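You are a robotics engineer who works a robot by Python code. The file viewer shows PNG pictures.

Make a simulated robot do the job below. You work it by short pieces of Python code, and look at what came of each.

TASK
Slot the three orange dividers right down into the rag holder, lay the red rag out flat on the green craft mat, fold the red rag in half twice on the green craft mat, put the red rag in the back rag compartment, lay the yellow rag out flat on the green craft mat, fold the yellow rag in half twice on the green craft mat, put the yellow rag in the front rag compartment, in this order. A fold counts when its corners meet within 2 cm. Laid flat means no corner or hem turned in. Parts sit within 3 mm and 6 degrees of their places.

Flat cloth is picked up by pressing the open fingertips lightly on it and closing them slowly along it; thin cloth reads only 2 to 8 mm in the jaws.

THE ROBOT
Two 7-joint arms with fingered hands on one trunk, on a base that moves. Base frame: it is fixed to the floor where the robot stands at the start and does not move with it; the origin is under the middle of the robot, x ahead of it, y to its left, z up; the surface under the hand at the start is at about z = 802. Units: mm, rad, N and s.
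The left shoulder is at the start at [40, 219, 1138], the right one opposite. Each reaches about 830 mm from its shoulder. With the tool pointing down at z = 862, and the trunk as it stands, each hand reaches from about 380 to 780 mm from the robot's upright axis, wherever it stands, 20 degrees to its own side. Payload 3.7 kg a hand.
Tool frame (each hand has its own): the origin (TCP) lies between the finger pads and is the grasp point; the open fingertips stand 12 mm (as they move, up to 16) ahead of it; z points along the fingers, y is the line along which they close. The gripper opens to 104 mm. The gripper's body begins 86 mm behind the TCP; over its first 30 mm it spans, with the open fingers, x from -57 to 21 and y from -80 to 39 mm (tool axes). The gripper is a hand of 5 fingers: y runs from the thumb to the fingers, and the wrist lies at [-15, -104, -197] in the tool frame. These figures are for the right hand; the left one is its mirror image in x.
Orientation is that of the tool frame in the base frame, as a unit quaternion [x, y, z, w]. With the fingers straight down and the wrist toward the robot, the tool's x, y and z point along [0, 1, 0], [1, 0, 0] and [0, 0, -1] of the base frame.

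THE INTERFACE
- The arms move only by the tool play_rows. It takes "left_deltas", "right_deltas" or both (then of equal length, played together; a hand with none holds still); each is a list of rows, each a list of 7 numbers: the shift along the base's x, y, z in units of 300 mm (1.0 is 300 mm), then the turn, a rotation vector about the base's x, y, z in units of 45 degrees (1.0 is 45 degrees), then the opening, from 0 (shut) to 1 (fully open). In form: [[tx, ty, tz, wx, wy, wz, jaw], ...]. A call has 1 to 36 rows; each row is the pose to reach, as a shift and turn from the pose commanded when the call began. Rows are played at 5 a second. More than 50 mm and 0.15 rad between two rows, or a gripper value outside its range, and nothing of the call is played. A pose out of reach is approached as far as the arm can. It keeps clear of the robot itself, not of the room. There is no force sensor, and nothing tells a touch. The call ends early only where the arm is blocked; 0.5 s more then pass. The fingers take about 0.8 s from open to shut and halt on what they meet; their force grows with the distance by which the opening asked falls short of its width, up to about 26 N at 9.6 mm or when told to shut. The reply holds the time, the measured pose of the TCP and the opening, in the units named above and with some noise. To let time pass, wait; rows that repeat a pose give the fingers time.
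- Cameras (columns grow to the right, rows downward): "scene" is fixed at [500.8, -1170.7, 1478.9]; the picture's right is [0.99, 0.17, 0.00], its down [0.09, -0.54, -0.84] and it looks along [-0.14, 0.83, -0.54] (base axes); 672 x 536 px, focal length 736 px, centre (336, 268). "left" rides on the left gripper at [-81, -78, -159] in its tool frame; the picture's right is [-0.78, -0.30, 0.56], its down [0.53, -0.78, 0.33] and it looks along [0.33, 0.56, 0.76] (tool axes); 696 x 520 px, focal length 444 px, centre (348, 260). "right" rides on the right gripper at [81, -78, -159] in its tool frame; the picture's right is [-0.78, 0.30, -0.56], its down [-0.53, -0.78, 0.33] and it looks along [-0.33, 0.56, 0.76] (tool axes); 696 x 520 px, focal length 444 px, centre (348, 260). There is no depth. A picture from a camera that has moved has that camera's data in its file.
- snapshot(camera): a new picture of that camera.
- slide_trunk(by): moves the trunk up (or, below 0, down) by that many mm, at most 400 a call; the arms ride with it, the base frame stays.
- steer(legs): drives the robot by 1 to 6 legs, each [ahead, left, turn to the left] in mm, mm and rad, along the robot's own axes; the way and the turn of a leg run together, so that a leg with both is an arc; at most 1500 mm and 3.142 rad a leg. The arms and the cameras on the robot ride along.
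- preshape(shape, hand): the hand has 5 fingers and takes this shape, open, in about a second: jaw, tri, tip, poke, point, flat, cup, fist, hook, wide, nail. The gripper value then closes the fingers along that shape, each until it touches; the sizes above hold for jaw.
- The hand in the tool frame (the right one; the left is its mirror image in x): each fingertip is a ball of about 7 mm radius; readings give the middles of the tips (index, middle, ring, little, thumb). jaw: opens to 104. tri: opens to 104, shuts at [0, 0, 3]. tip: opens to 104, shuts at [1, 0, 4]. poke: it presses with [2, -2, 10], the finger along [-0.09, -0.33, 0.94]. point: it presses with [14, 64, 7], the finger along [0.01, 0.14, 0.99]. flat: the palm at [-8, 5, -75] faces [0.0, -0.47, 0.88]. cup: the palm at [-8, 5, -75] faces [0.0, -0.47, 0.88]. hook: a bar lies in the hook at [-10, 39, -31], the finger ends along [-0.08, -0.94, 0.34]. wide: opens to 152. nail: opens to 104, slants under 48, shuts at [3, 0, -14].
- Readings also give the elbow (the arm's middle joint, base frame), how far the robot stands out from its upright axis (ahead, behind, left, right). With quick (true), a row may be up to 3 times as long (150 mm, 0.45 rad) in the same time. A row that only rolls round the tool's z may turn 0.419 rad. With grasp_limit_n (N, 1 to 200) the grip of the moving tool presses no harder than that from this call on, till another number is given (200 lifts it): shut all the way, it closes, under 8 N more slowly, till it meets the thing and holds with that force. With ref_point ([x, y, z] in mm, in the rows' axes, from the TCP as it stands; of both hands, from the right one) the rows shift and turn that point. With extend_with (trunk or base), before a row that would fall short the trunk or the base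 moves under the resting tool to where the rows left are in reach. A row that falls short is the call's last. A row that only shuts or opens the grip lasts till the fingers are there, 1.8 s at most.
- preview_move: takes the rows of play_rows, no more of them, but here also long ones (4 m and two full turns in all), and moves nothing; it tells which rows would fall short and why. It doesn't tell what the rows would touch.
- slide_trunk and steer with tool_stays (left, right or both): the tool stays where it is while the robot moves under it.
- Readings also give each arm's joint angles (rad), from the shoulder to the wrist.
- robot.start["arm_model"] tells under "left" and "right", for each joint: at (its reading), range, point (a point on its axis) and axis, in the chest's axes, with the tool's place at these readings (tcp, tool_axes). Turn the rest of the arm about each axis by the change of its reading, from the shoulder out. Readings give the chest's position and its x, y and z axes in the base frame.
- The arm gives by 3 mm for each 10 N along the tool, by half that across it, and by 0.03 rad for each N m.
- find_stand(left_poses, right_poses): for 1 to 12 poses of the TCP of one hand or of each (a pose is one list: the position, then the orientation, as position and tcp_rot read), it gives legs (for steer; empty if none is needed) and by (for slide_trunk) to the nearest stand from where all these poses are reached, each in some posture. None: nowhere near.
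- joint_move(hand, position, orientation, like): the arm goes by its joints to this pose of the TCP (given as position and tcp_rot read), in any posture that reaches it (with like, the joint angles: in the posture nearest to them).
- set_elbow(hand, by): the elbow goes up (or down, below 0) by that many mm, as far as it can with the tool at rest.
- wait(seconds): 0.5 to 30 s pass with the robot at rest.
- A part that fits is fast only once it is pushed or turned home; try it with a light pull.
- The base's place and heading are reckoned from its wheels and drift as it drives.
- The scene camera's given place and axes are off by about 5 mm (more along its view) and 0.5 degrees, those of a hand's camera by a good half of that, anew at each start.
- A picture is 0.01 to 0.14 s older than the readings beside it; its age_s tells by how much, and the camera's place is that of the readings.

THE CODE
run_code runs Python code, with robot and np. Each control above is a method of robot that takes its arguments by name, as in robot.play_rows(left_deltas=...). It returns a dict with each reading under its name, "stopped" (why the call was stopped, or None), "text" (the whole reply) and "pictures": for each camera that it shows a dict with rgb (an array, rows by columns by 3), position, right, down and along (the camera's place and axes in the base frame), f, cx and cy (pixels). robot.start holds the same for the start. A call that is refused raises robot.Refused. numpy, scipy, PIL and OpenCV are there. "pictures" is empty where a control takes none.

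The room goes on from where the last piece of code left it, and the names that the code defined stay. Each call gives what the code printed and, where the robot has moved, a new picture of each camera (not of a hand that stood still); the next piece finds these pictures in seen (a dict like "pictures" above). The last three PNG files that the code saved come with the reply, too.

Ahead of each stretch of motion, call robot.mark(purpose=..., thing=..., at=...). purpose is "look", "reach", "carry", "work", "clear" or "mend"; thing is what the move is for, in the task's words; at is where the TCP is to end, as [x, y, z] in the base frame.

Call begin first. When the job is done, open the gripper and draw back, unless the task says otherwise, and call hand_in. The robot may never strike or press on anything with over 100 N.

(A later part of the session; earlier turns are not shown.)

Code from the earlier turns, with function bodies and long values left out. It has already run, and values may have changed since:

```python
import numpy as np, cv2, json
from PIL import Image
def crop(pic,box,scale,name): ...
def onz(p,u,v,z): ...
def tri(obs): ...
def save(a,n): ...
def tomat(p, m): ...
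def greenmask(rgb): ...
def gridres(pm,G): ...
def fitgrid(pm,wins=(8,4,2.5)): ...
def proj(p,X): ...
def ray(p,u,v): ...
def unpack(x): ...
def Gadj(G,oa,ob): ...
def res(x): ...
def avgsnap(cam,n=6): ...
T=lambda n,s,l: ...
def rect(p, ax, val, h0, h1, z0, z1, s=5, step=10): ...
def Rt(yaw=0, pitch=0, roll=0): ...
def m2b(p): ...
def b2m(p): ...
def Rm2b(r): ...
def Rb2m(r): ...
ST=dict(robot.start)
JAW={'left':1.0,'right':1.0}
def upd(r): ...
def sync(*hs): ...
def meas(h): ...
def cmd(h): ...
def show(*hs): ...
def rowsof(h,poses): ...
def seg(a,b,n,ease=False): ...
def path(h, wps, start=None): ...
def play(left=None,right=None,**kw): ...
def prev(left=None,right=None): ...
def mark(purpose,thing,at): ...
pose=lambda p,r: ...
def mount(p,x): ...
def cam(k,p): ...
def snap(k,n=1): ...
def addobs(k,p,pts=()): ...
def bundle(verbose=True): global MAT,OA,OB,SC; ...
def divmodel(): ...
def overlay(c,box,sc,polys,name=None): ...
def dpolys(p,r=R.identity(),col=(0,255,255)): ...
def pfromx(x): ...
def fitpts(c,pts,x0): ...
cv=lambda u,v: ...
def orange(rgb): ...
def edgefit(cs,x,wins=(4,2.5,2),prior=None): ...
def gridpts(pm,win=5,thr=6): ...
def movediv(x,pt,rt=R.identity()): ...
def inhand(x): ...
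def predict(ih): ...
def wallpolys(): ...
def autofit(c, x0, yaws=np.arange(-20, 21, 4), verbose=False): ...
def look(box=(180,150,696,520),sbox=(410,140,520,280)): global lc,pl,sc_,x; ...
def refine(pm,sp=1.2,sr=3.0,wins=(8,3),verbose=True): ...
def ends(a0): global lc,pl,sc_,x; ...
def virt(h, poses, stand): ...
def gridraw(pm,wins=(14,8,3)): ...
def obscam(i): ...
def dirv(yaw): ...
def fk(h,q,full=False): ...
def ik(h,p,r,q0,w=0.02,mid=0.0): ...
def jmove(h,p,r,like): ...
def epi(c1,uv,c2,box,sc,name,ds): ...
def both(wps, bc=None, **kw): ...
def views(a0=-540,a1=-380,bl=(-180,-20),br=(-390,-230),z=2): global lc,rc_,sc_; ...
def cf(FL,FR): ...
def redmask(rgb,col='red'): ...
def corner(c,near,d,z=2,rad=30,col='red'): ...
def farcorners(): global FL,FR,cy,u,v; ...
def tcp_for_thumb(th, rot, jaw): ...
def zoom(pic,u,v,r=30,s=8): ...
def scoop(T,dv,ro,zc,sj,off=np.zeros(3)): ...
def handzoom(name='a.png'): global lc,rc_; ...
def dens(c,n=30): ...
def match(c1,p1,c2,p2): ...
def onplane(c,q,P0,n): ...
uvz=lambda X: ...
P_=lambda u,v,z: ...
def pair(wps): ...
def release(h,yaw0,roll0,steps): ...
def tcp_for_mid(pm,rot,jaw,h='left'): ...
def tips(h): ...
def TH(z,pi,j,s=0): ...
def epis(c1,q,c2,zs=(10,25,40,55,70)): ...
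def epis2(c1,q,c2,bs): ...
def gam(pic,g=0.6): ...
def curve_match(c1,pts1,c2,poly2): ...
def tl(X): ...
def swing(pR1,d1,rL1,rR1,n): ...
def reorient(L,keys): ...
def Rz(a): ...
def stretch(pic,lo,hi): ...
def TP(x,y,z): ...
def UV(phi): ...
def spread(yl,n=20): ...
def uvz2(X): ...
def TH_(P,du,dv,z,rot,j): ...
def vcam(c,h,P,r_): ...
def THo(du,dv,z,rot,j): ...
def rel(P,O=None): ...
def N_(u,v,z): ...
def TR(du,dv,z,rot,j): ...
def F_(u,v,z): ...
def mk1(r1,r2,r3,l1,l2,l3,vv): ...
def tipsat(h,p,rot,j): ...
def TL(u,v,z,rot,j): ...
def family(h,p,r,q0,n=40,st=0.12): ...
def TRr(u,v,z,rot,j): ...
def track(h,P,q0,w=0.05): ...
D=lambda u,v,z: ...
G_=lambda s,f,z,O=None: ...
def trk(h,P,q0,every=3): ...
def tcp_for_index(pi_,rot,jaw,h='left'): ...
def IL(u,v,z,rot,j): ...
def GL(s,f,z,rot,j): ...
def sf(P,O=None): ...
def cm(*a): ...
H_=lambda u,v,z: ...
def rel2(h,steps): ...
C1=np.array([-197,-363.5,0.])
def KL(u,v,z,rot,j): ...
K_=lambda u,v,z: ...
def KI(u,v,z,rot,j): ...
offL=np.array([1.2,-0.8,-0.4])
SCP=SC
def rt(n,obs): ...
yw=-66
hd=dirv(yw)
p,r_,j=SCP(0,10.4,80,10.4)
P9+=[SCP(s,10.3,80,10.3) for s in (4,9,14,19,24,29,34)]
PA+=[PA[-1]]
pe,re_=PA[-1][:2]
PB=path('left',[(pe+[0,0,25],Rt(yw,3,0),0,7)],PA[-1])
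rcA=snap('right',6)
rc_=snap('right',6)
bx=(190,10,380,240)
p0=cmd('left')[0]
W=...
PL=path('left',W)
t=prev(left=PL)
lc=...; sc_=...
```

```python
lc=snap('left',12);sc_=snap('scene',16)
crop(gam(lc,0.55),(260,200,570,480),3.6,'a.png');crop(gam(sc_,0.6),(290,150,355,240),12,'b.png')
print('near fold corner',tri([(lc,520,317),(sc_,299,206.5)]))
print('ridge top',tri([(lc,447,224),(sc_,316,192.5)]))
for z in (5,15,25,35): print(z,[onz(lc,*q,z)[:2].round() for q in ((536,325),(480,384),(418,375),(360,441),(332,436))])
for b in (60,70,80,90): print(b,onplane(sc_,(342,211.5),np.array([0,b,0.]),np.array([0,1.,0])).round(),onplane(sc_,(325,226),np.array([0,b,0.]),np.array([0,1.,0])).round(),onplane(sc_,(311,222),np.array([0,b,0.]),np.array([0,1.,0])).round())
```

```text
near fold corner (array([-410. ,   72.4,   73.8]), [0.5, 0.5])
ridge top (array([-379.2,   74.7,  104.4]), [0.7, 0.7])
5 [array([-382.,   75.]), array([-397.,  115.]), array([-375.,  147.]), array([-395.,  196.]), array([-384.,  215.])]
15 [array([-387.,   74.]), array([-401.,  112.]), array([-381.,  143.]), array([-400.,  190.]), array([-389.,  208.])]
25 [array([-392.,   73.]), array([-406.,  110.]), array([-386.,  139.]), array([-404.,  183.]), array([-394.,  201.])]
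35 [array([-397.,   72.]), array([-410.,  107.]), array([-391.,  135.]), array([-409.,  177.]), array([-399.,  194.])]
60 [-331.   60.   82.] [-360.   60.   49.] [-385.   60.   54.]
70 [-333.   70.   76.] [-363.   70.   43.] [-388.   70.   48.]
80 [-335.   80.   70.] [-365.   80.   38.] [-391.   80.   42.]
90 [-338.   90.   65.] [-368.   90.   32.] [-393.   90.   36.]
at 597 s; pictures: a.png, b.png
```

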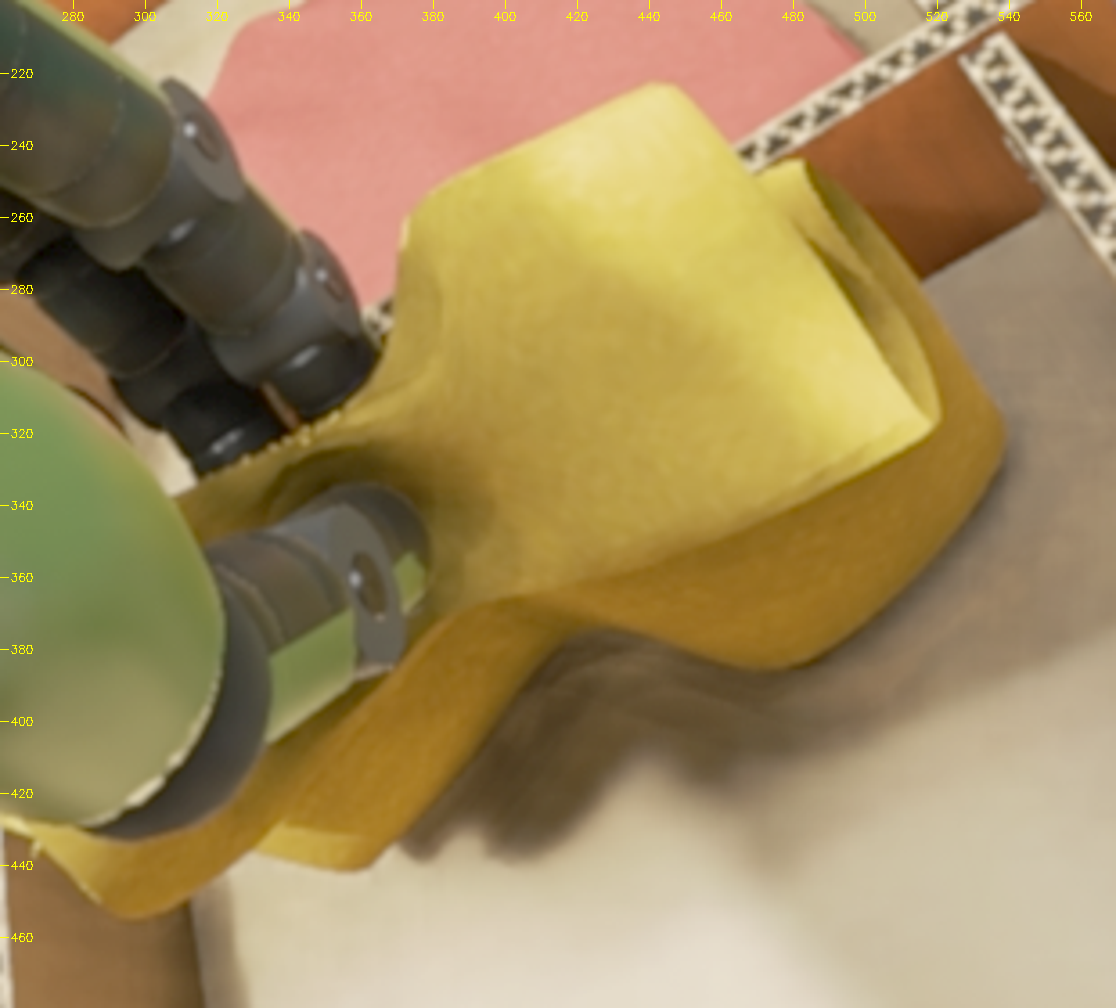

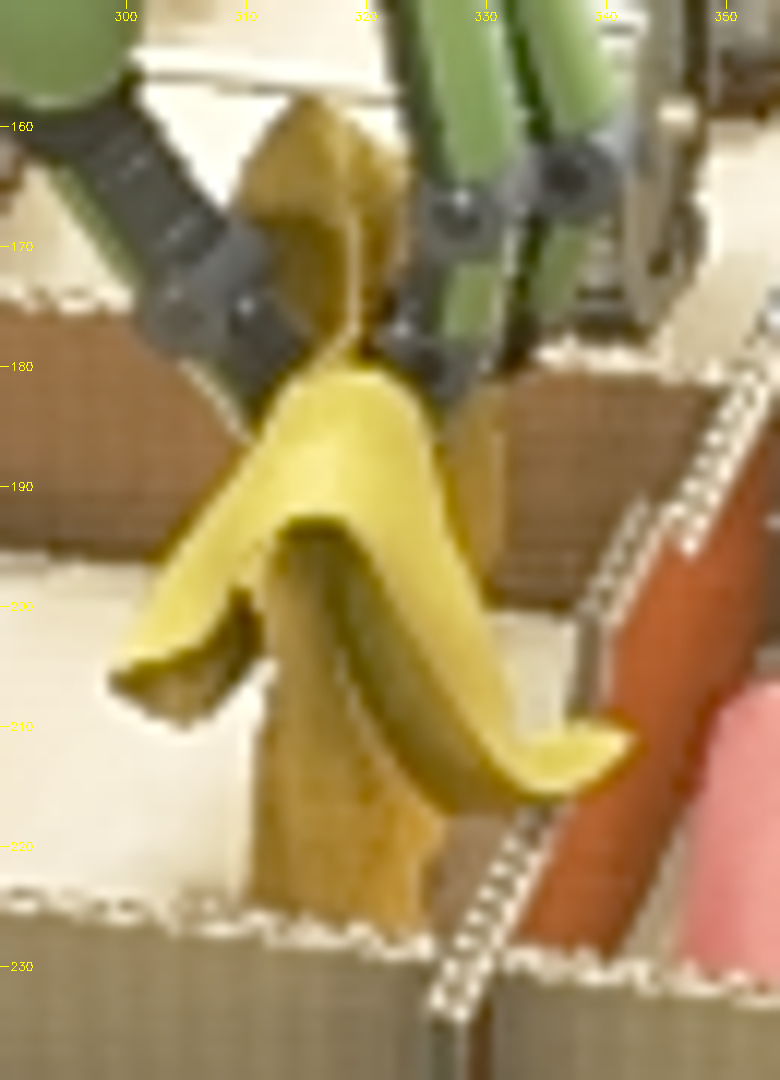

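```python
PL=[(np.array(p,float),Rt(0,pi,0),0) for p,pi in (((-385,134,91),12),((-376,135,87),14),((-373,135,80),15),((-378,135,74),15),((-388,135,69),15),((-398,135,64),14),((-408,135,58),13),((-417,135,51),12),((-425,135,44),10))]
t=prev(left=PL);print(len(PL),t[:60]);trk('left',PL,ST['left_joint angles'],4)
if t.startswith('every'):
    mark('carry','yellow rag',[-430,135,18]);play(left=PL);show('left');print(tips('left'),ST['left_fingertips'])
    lc=snap('left',6);sc_=snap('scene',8)
    crop(gam(lc,0.7),(180,100,620,520),2.5,'b.png');crop(gam(sc_,0.7),(230,150,360,260),9,'c.png')
```

```text
9 every row is in reach
left fingertips at the last pose, as n
   0 [ 0.96  1.65 -1.27  2.18  0.71 -0.65  1.  ] 0.0 [-777.  281.  345.]
   4 [ 0.93  1.66 -1.36  2.18  0.44 -0.57  1.21] 0.0 [-778.  281.  344.]
   8 [ 0.88  1.7  -1.4   2.22  0.44 -0.57  1.21] 0.0 [-789.  281.  353.]
left at [-425.85  136.67   44.99] err [-0.85  1.67  0.99] rot err deg [0.1  0.18 0.17] gap 9.3 q [0.873, 1.712, -1.391, 2.222, 0.447, -0.564, 1.215] t 599.0
[[-414.6  132.3   44.1]
 [-416.7  147.9   44.2]
 [-418.8  165.4   45.4]
 [-420.2  179.4   57.9]
 [-432.2  135.2   42.8]] [[-4.4, 10.9, 2.8], [11.2, 8.9, 2.4], [28.7, 7.1, 0.9], [42.7, 7.9, -11.7], [-1.5, -6.6, 1.1]]
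at 599 s; pictures: scene, left, b.png, c.png
```

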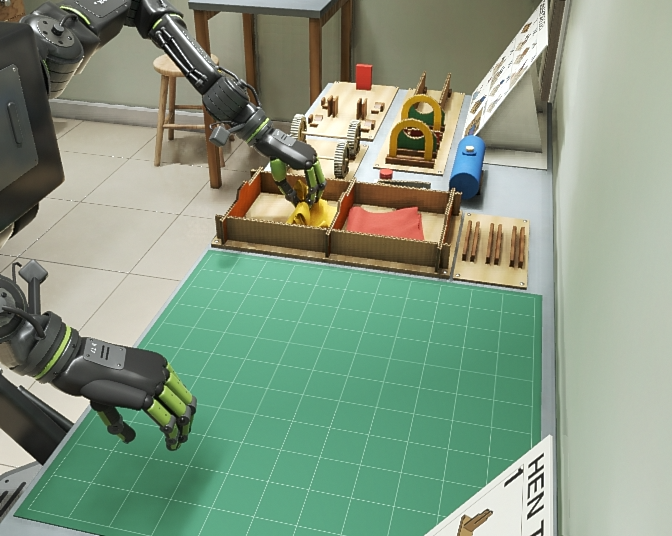

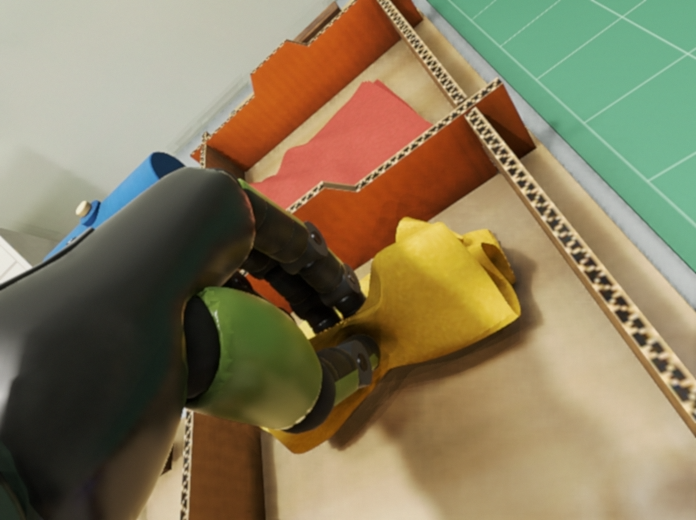

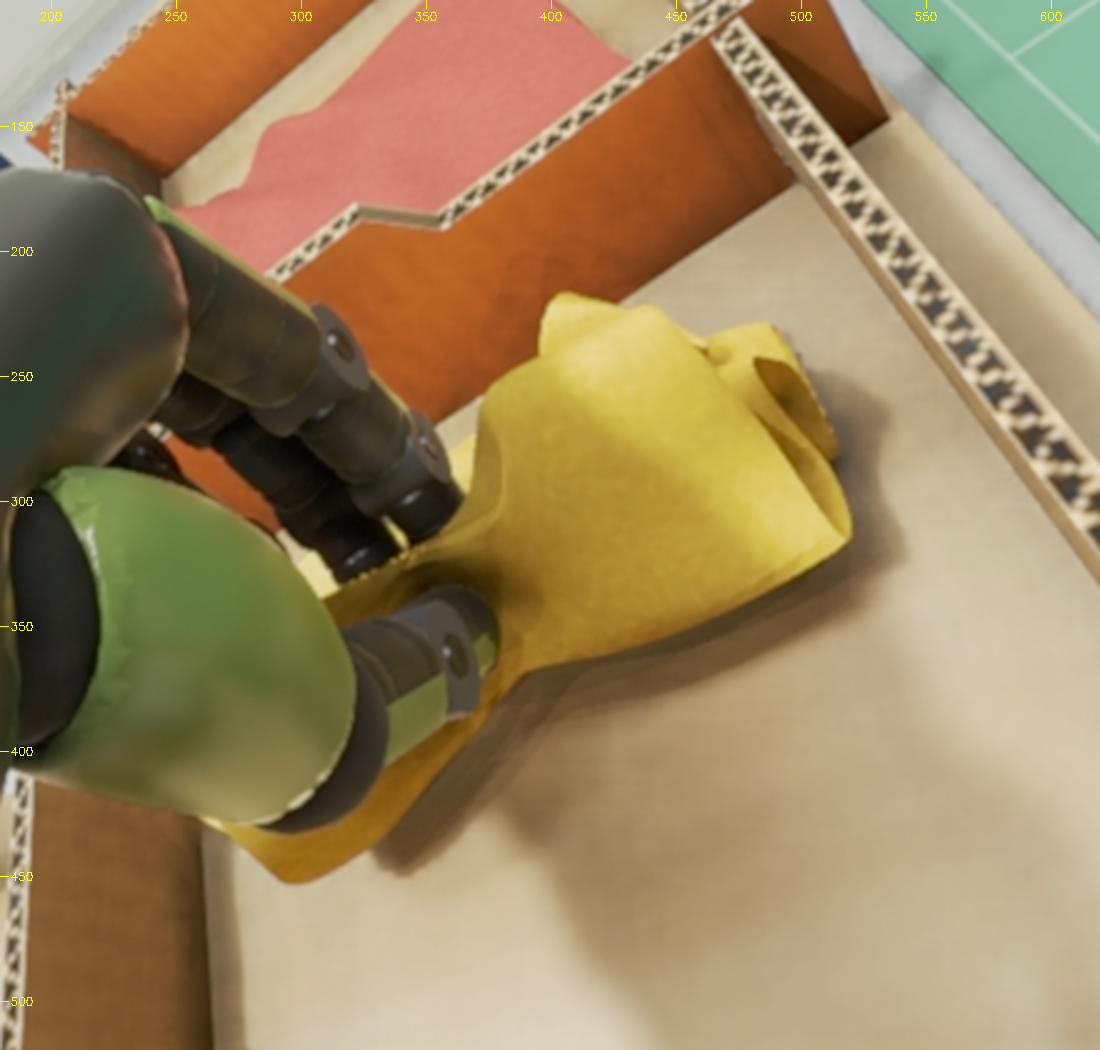

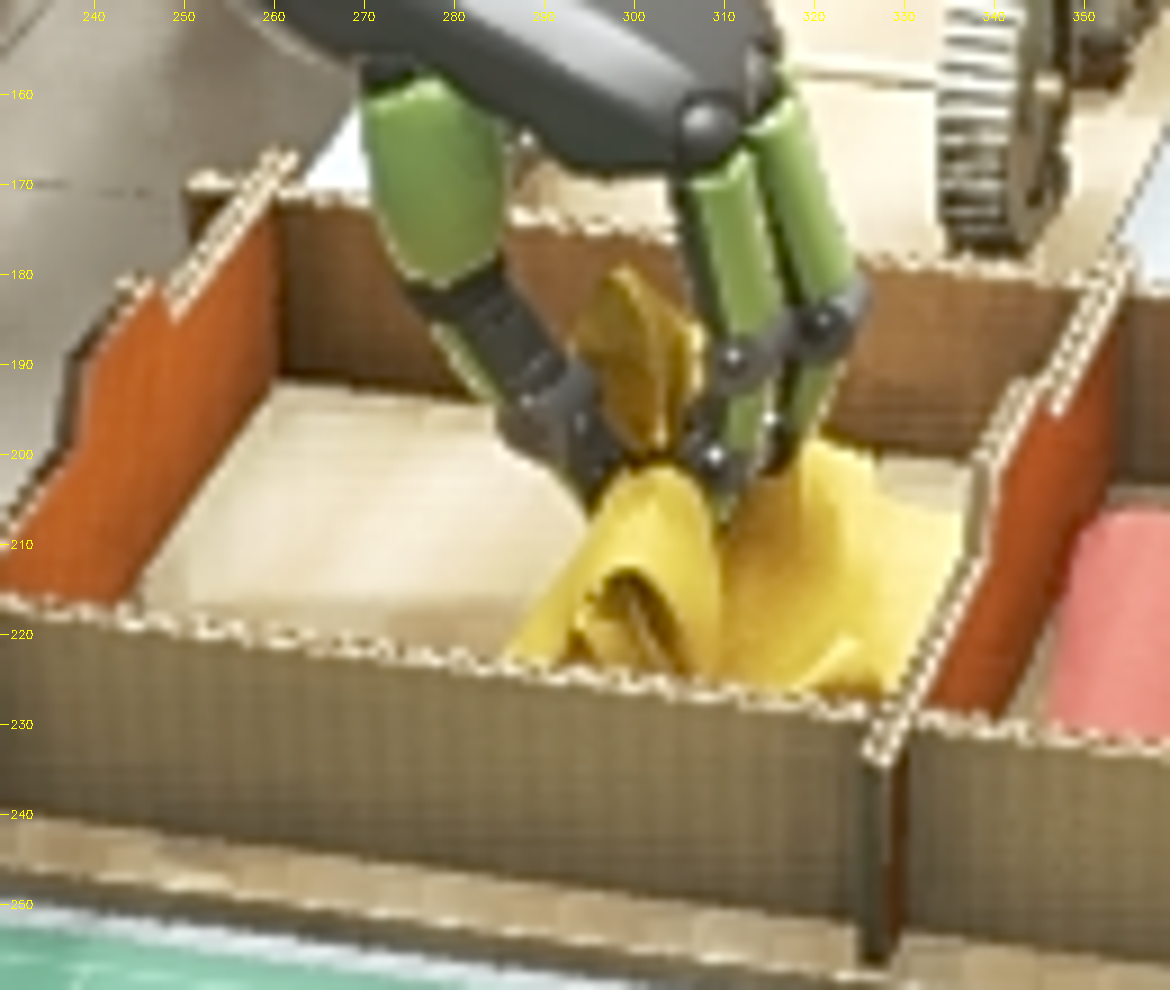

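```python
lc=snap('left',14);sc_=snap('scene',16)
crop(gam(lc,1.0),(420,190,550,340),8,'a.png');crop(gam(sc_,1.2),(280,170,350,235),14,'b.png')
for z in (7,15,25): print(z,[onz(lc,*q,z)[:2].round() for q in ((488,230),(513,283),(502,250),(482,244),(465,238),(404,217))])
print(onz(sc_,336,207,7),onz(sc_,327,205,7),onz(sc_,327,200,20),onz(sc_,320,198,25))
```

```text
7 [array([-384.,   69.]), array([-417.,   72.]), array([-398.,   68.]), array([-389.,   75.]), array([-380.,   81.]), array([-342.,  105.])]
15 [array([-390.,   69.]), array([-422.,   71.]), array([-404.,   68.]), array([-396.,   74.]), array([-387.,   80.]), array([-351.,  103.])]
25 [array([-399.,   68.]), array([-428.,   70.]), array([-412.,   67.]), array([-403.,   73.]), array([-395.,   78.]), array([-361.,  100.])]
[-375.96  207.26    7.  ] [-394.59  210.83    7.  ] [-393.59  206.82   20.  ] [-406.15  202.22   25.  ]
at 599 s; pictures: a.png, b.png
```

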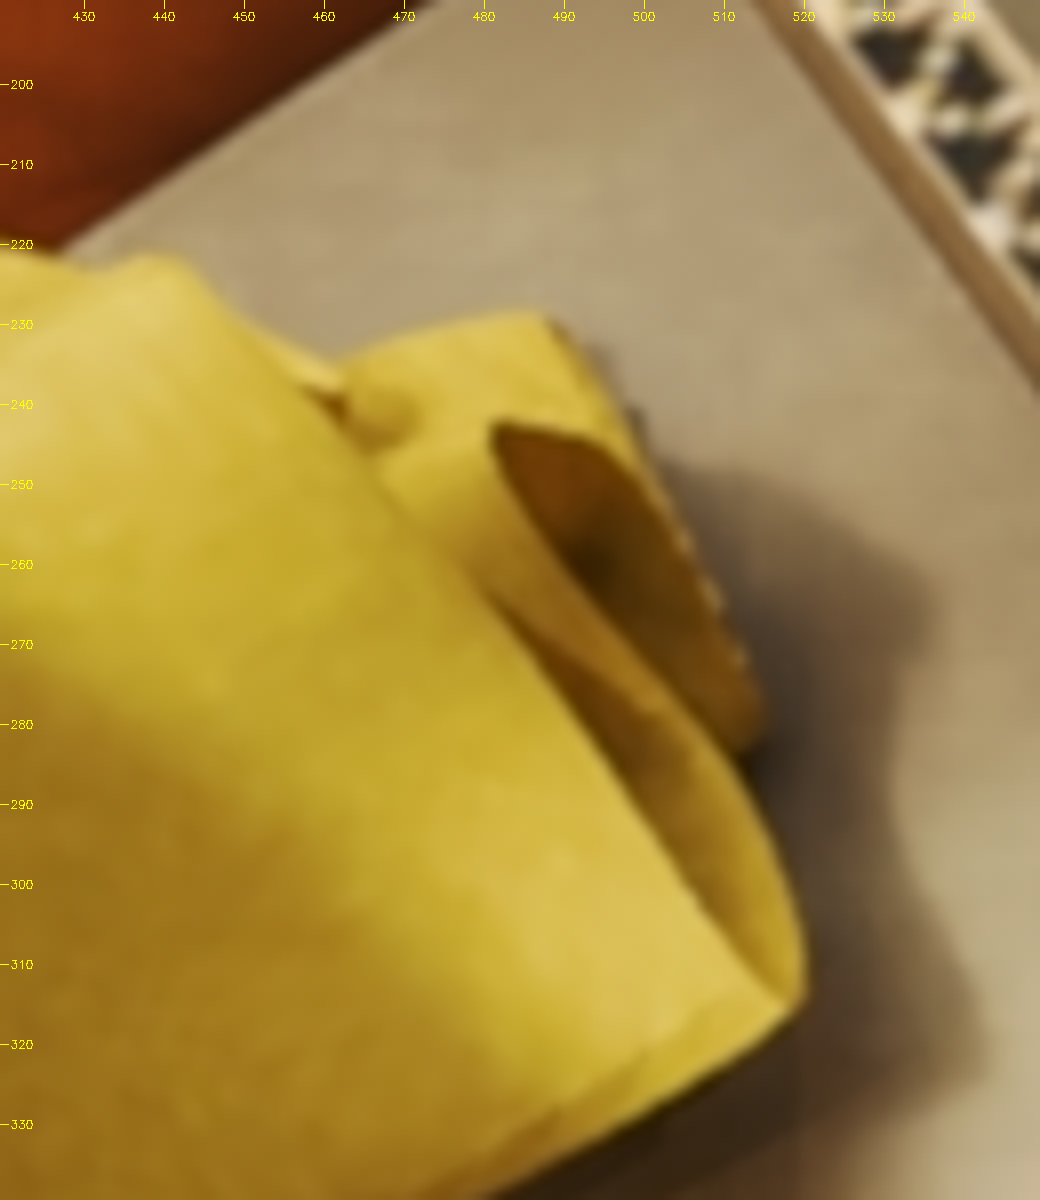

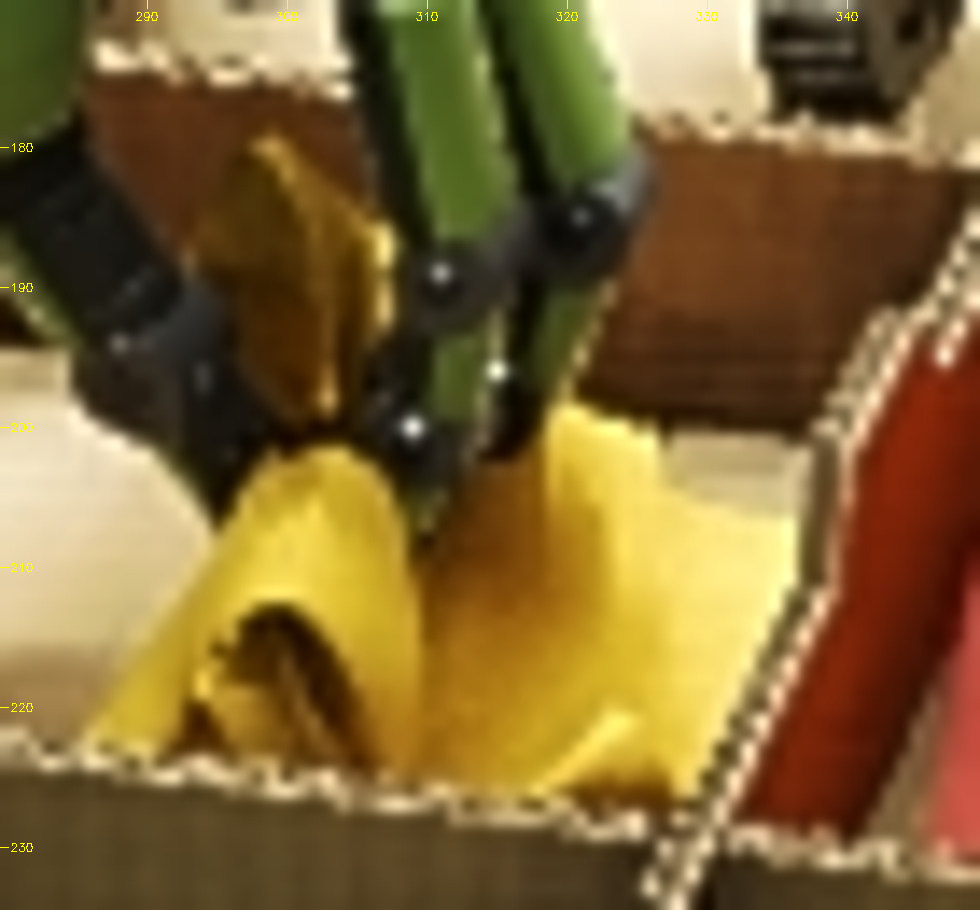

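```python
W=[(np.array([-415,135,78.]),Rt(0,10,0),0,18),(np.array([-392,135,128.]),Rt(0,10,0),0,26),(np.array([-362,135,154.]),Rt(0,11,0),0,22),(np.array([-330,135,153.]),Rt(0,12,0),0,18),(np.array([-318,135,132.]),Rt(0,13,0),0,13),(np.array([-324,135,112.]),Rt(0,14,0),0,12),(np.array([-345,135,101.]),Rt(0,15,0),0,12),(np.array([-372,135,88.]),Rt(0,15,0),0,11)]
PL=path('left',W);t=prev(left=PL);print(len(PL),t[:60])
if t.startswith('every'):
    mark('mend','yellow rag',[-430,135,18]);play(left=PL);show('left');print(tips('left'),ST['left_fingertips'])
    lc=snap('left',6);sc_=snap('scene',8)
    crop(gam(lc,0.8),(180,100,620,520),2.5,'b.png');crop(gam(sc_,0.8),(270,140,390,250),9,'c.png')
```

```text
18 every row is in reach
left fingertips at the last pose, as n
left at [-374.27  134.77   88.29] err [-2.27 -0.23  0.29] rot err deg [-0.01  0.28 -0.11] gap 9.2 q [0.799, 1.646, -1.145, 2.154, 0.593, -0.597, 1.096] t 603.2
[[-363.   130.3   88.4]
 [-365.   145.9   88.2]
 [-367.1  163.5   89.2]
 [-369.5  177.5  101.6]
 [-380.4  133.3   85.6]] [[-4.4, 10.9, 2.8], [11.2, 8.9, 2.4], [28.7, 7.1, 0.9], [42.7, 7.9, -11.7], [-1.5, -6.6, 1.1]]
at 603 s; pictures: scene, left, b.png, c.png
```

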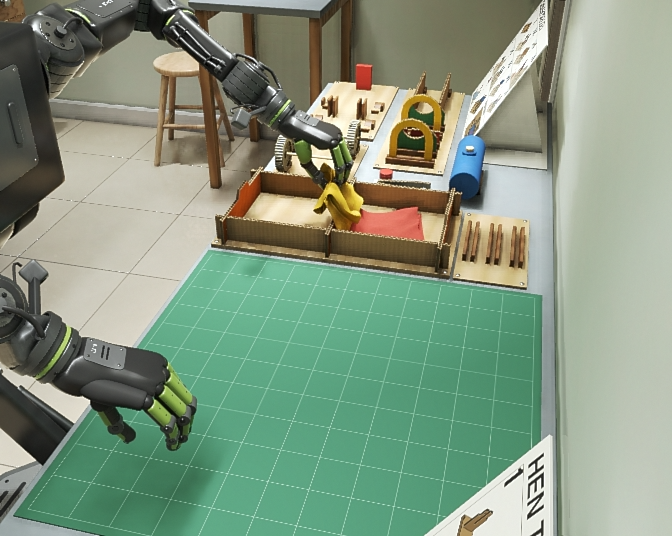

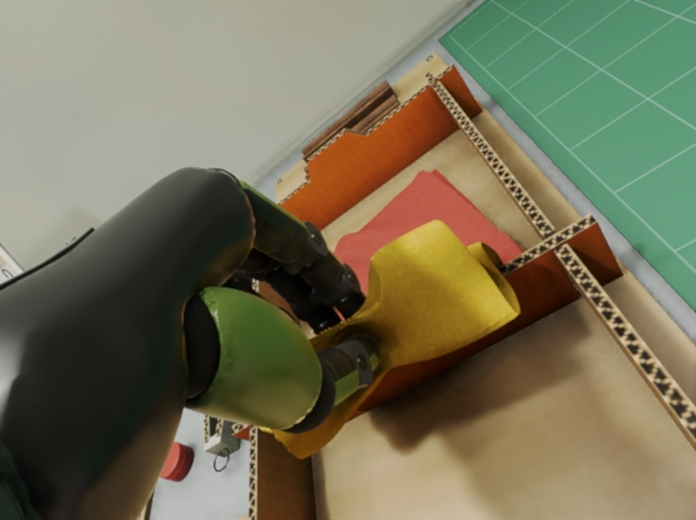

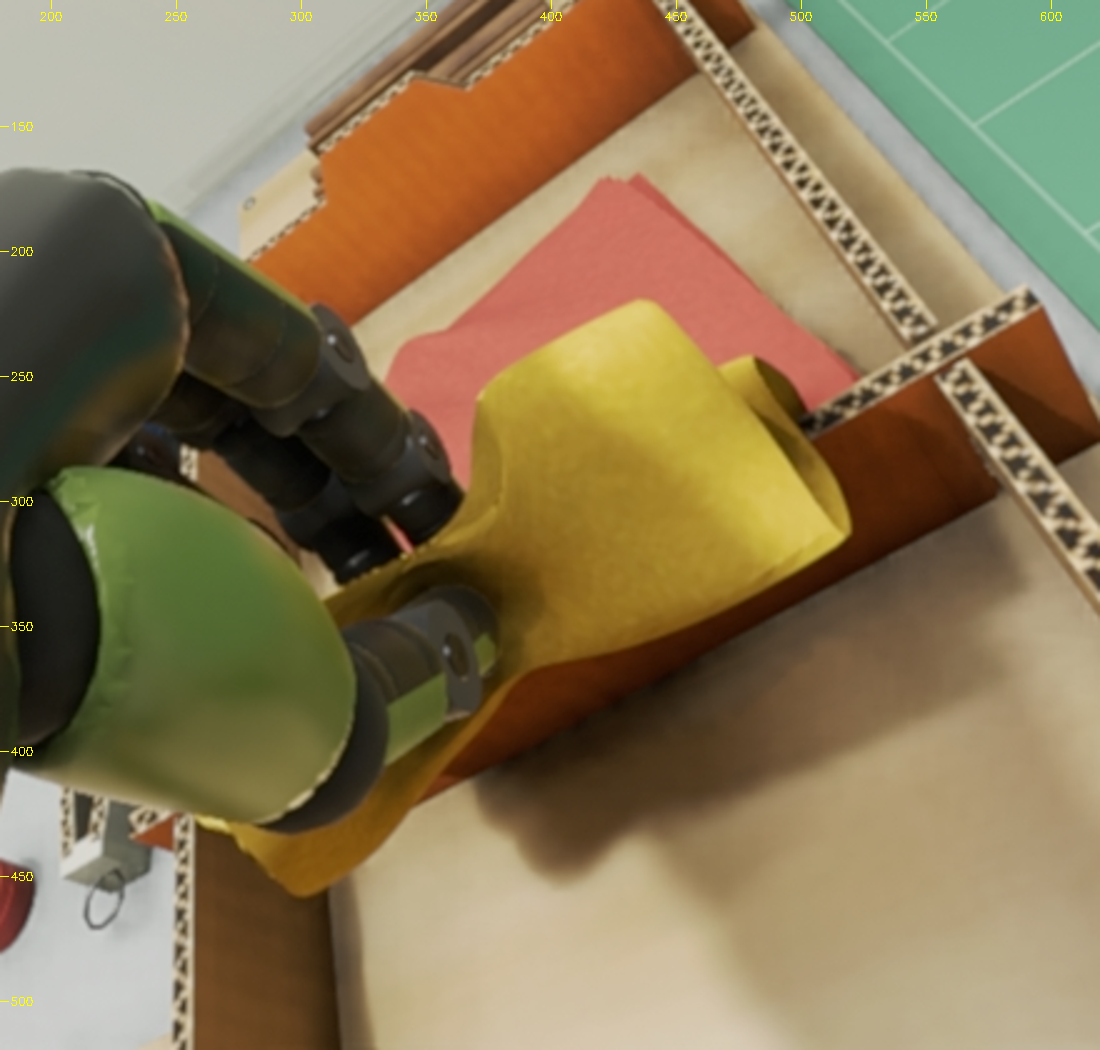

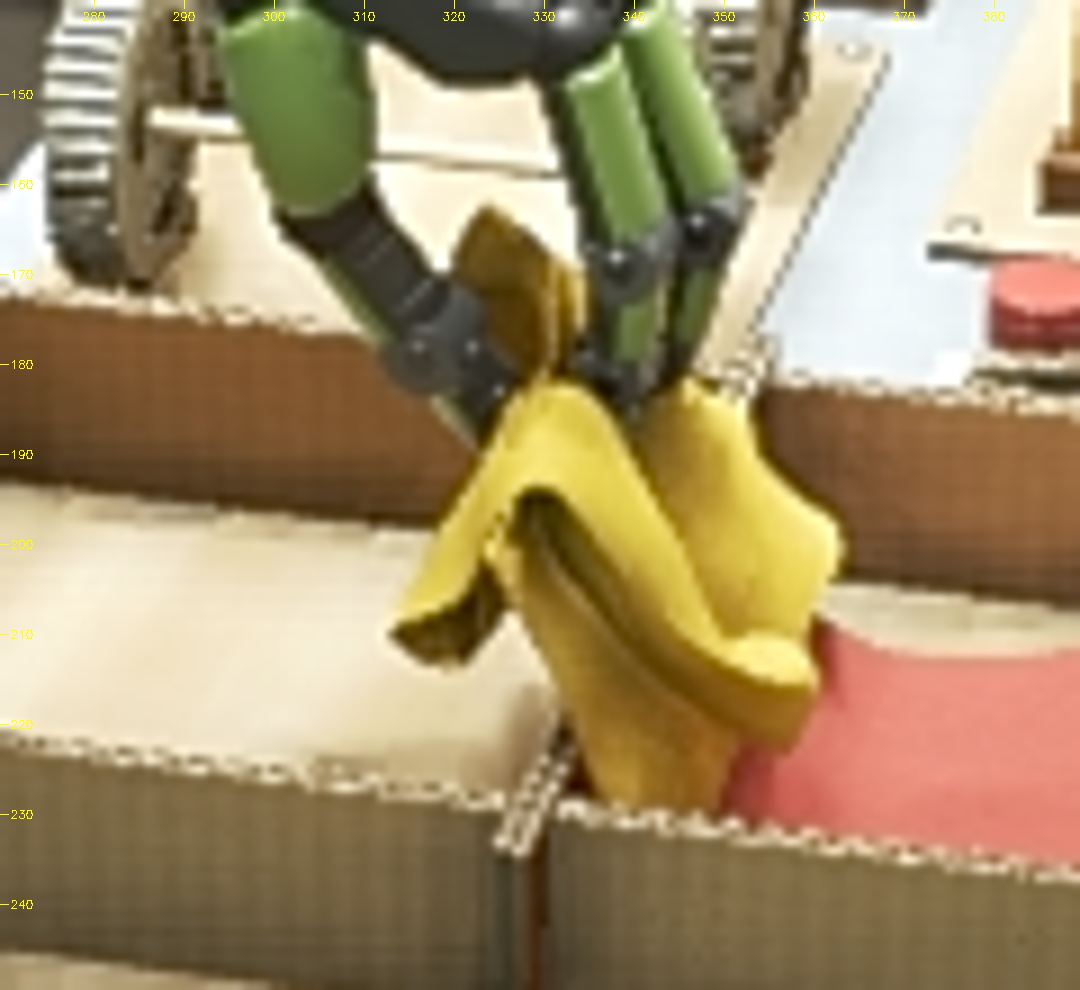

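```python
W=[(np.array([-392,135,72.]),Rt(0,15,0),0,13),(np.array([-406,135,57.]),Rt(0,15,0),0,11),(np.array([-420,135,48.]),Rt(0,14,0),0,9),(np.array([-438,135,42.]),Rt(0,12,0),0,9)]
PL=path('left',W);t=prev(left=PL);print(len(PL),t[:60])
if t.startswith('every'):
    mark('carry','yellow rag',[-435,135,18]);play(left=PL);show('left');print(tips('left'),ST['left_fingertips'])
    lc=snap('left',8);sc_=snap('scene',10)
    crop(gam(lc,0.9),(240,140,580,480),3,'b.png');crop(gam(sc_,1.1),(260,160,360,250),10,'c.png')
```

```text
9 every row is in reach
left fingertips at the last pose, as n
left at [-438.72  134.41   42.09] err [-0.72 -0.59  0.09] rot err deg [ 0.21 -0.1  -0.07] gap 8.8 q [0.738, 1.756, -1.34, 2.262, 0.222, -0.527, 1.421] t 605.5
[[-427.1  128.3   41.6]
 [-429.5  145.6   41.7]
 [-431.6  163.1   42.8]
 [-433.4  177.1   55.3]
 [-444.9  132.9   39.6]] [[-6.1, 11.3, 2.9], [11.2, 8.9, 2.4], [28.7, 7.1, 0.9], [42.7, 7.9, -11.7], [-1.5, -6.6, 1.1]]
at 606 s; pictures: scene, left, b.png, c.png
```

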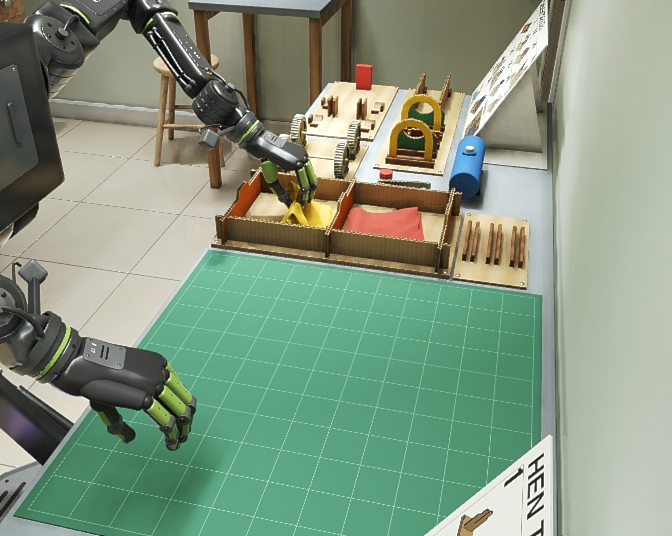

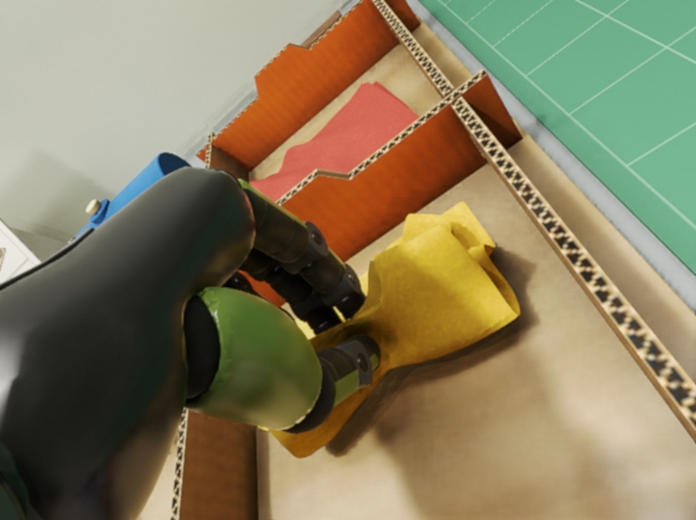

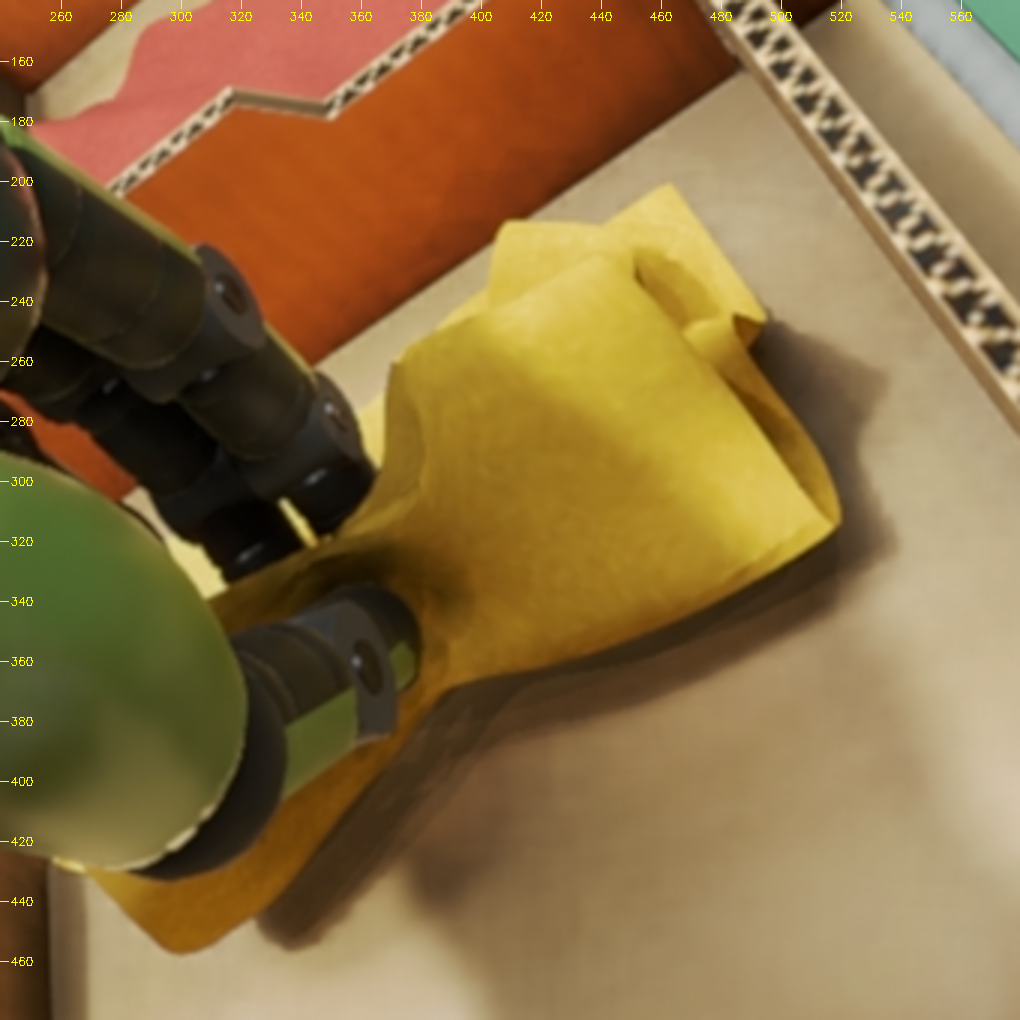

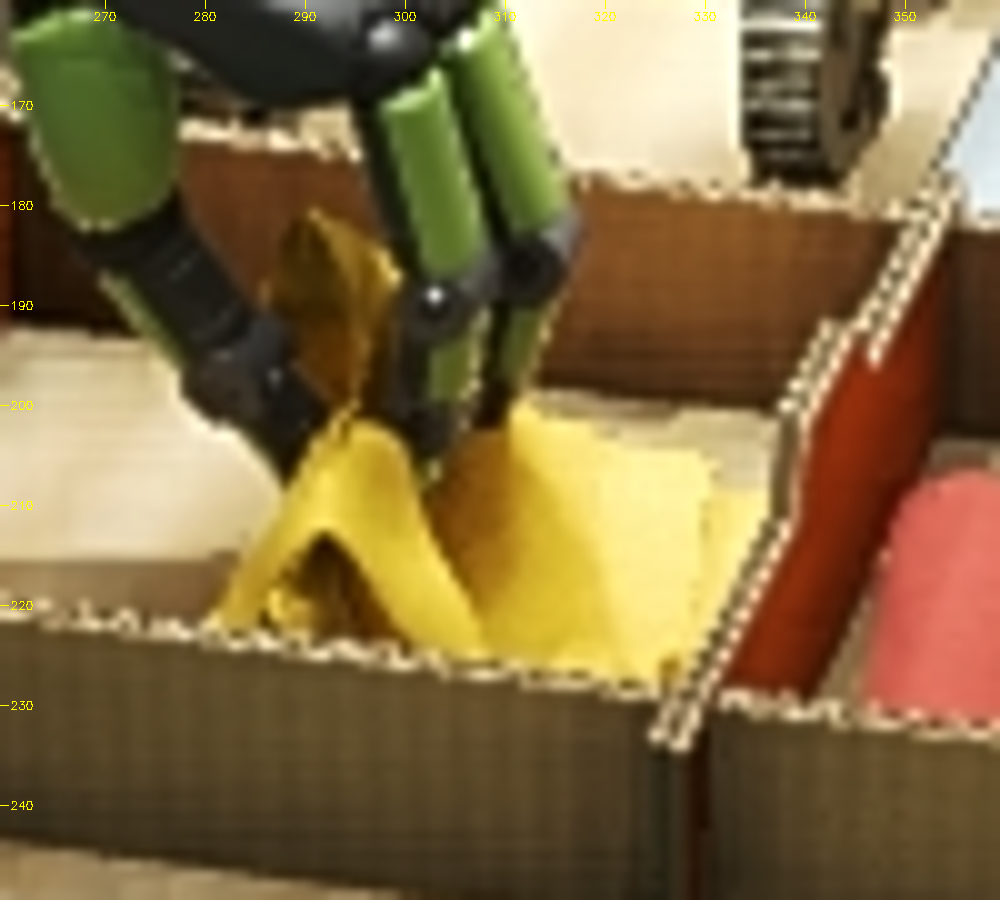

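```python
print('near bottom',onz(lc,463,200.5,7),'near top',[onz(lc,408,213,z).round() for z in (12,20,28)])
print('c3',onz(sc_,330.7,205.5,13),'c4',onz(sc_,319,202,22),'bottom far edge',onz(sc_,336,208.5,7))
print('floor/divider',onz(lc,440,196,5),onz(lc,488,163,5),onz(lc,360,252,5))
print('near fold',[onz(lc,519,314,z).round() for z in (20,25,30)],'far fold',[onz(lc,300,457,z).round() for z in (25,35,45)])
```

```text
near bottom [-368.97   71.31    7.  ] near top [array([-357.,  100.,   12.]), array([-367.,   98.,   20.]), array([-376.,   96.,   28.])]
c3 [-384.57  199.79   13.  ] c4 [-405.36  191.6    22.  ] bottom far edge [-374.56  201.44    7.  ]
floor/divider [-353.22   81.11    5.  ] [-353.4    50.06    5.  ] [-353.64  139.54    5.  ]
near fold [array([-453.,   74.,   20.]), array([-456.,   73.,   25.]), array([-459.,   73.,   30.])] far fold [array([-466.,  186.,   25.]), array([-471.,  177.,   35.]), array([-476.,  169.,   45.])]
at 606 s; pictures: none, as the robot has not moved
```

```python
yw=0;hd=dirv(0);E=np.array([-512,135,5.])
p,r_,j=SCP(63,10.6,79,11.6);r_=Rt(0,5,0);p=tcp_for_index(E+[79,-6,11.8],r_,0)+offL
PL=path('left',[(p,r_,0,7)])
PL+=[SCP(s,10.2,80,11.8) for s in (57,50,43,36,29,22)]
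t=prev(left=PL);print(len(PL),t[:60]);trk('left',PL,ST['left_joint angles'],4)
if t.startswith('every'):
    mark('carry','yellow rag',SCP(0,10.2,80,11.8)[0]);play(left=PL);show('left');print(tips('left'),ST['left_fingertips'])
    lc=snap('left',8);sc_=snap('scene',10)
    crop(gam(lc,0.9),(200,100,600,500),2.6,'b.png');crop(gam(sc_,1.3),(250,160,360,250),10,'c.png')
```

```text
10 every row is in reach
left fingertips at the last pose, as n
   0 [ 0.72  1.73 -1.31  2.24  0.3  -0.54  1.35] 0.0 [-791.  280.  363.]
   4 [ 0.7   1.69 -1.3   2.21  0.38 -0.56  1.28] 0.0 [-783.  281.  355.]
   8 [ 0.68  1.71 -1.27  2.23  0.53 -0.58  1.16] 0.0 [-786.  280.  360.]
   9 [ 0.68  1.72 -1.27  2.24  0.54 -0.58  1.16] 0.0 [-788.  280.  362.]
left at [-461.86  135.51   19.59] err [-2.42  1.31  0.87] rot err deg [ 0.01  0.25 -0.07] gap 44.7 q [0.653, 1.74, -1.25, 2.236, 0.543, -0.562, 1.159] t 608.0
[[-433.5  129.2   16.8]
 [-432.7  146.9   17.5]
 [-432.7  162.9   20.3]
 [-430.3  178.2   32.8]
 [-493.3  136.    16.5]] [[-6.3, 28.2, 4.0], [11.4, 29.0, 3.4], [27.4, 29.1, 0.6], [42.7, 32.1, -11.8], [0.5, -31.5, 1.7]]
at 608 s; pictures: scene, left, b.png, c.png
```

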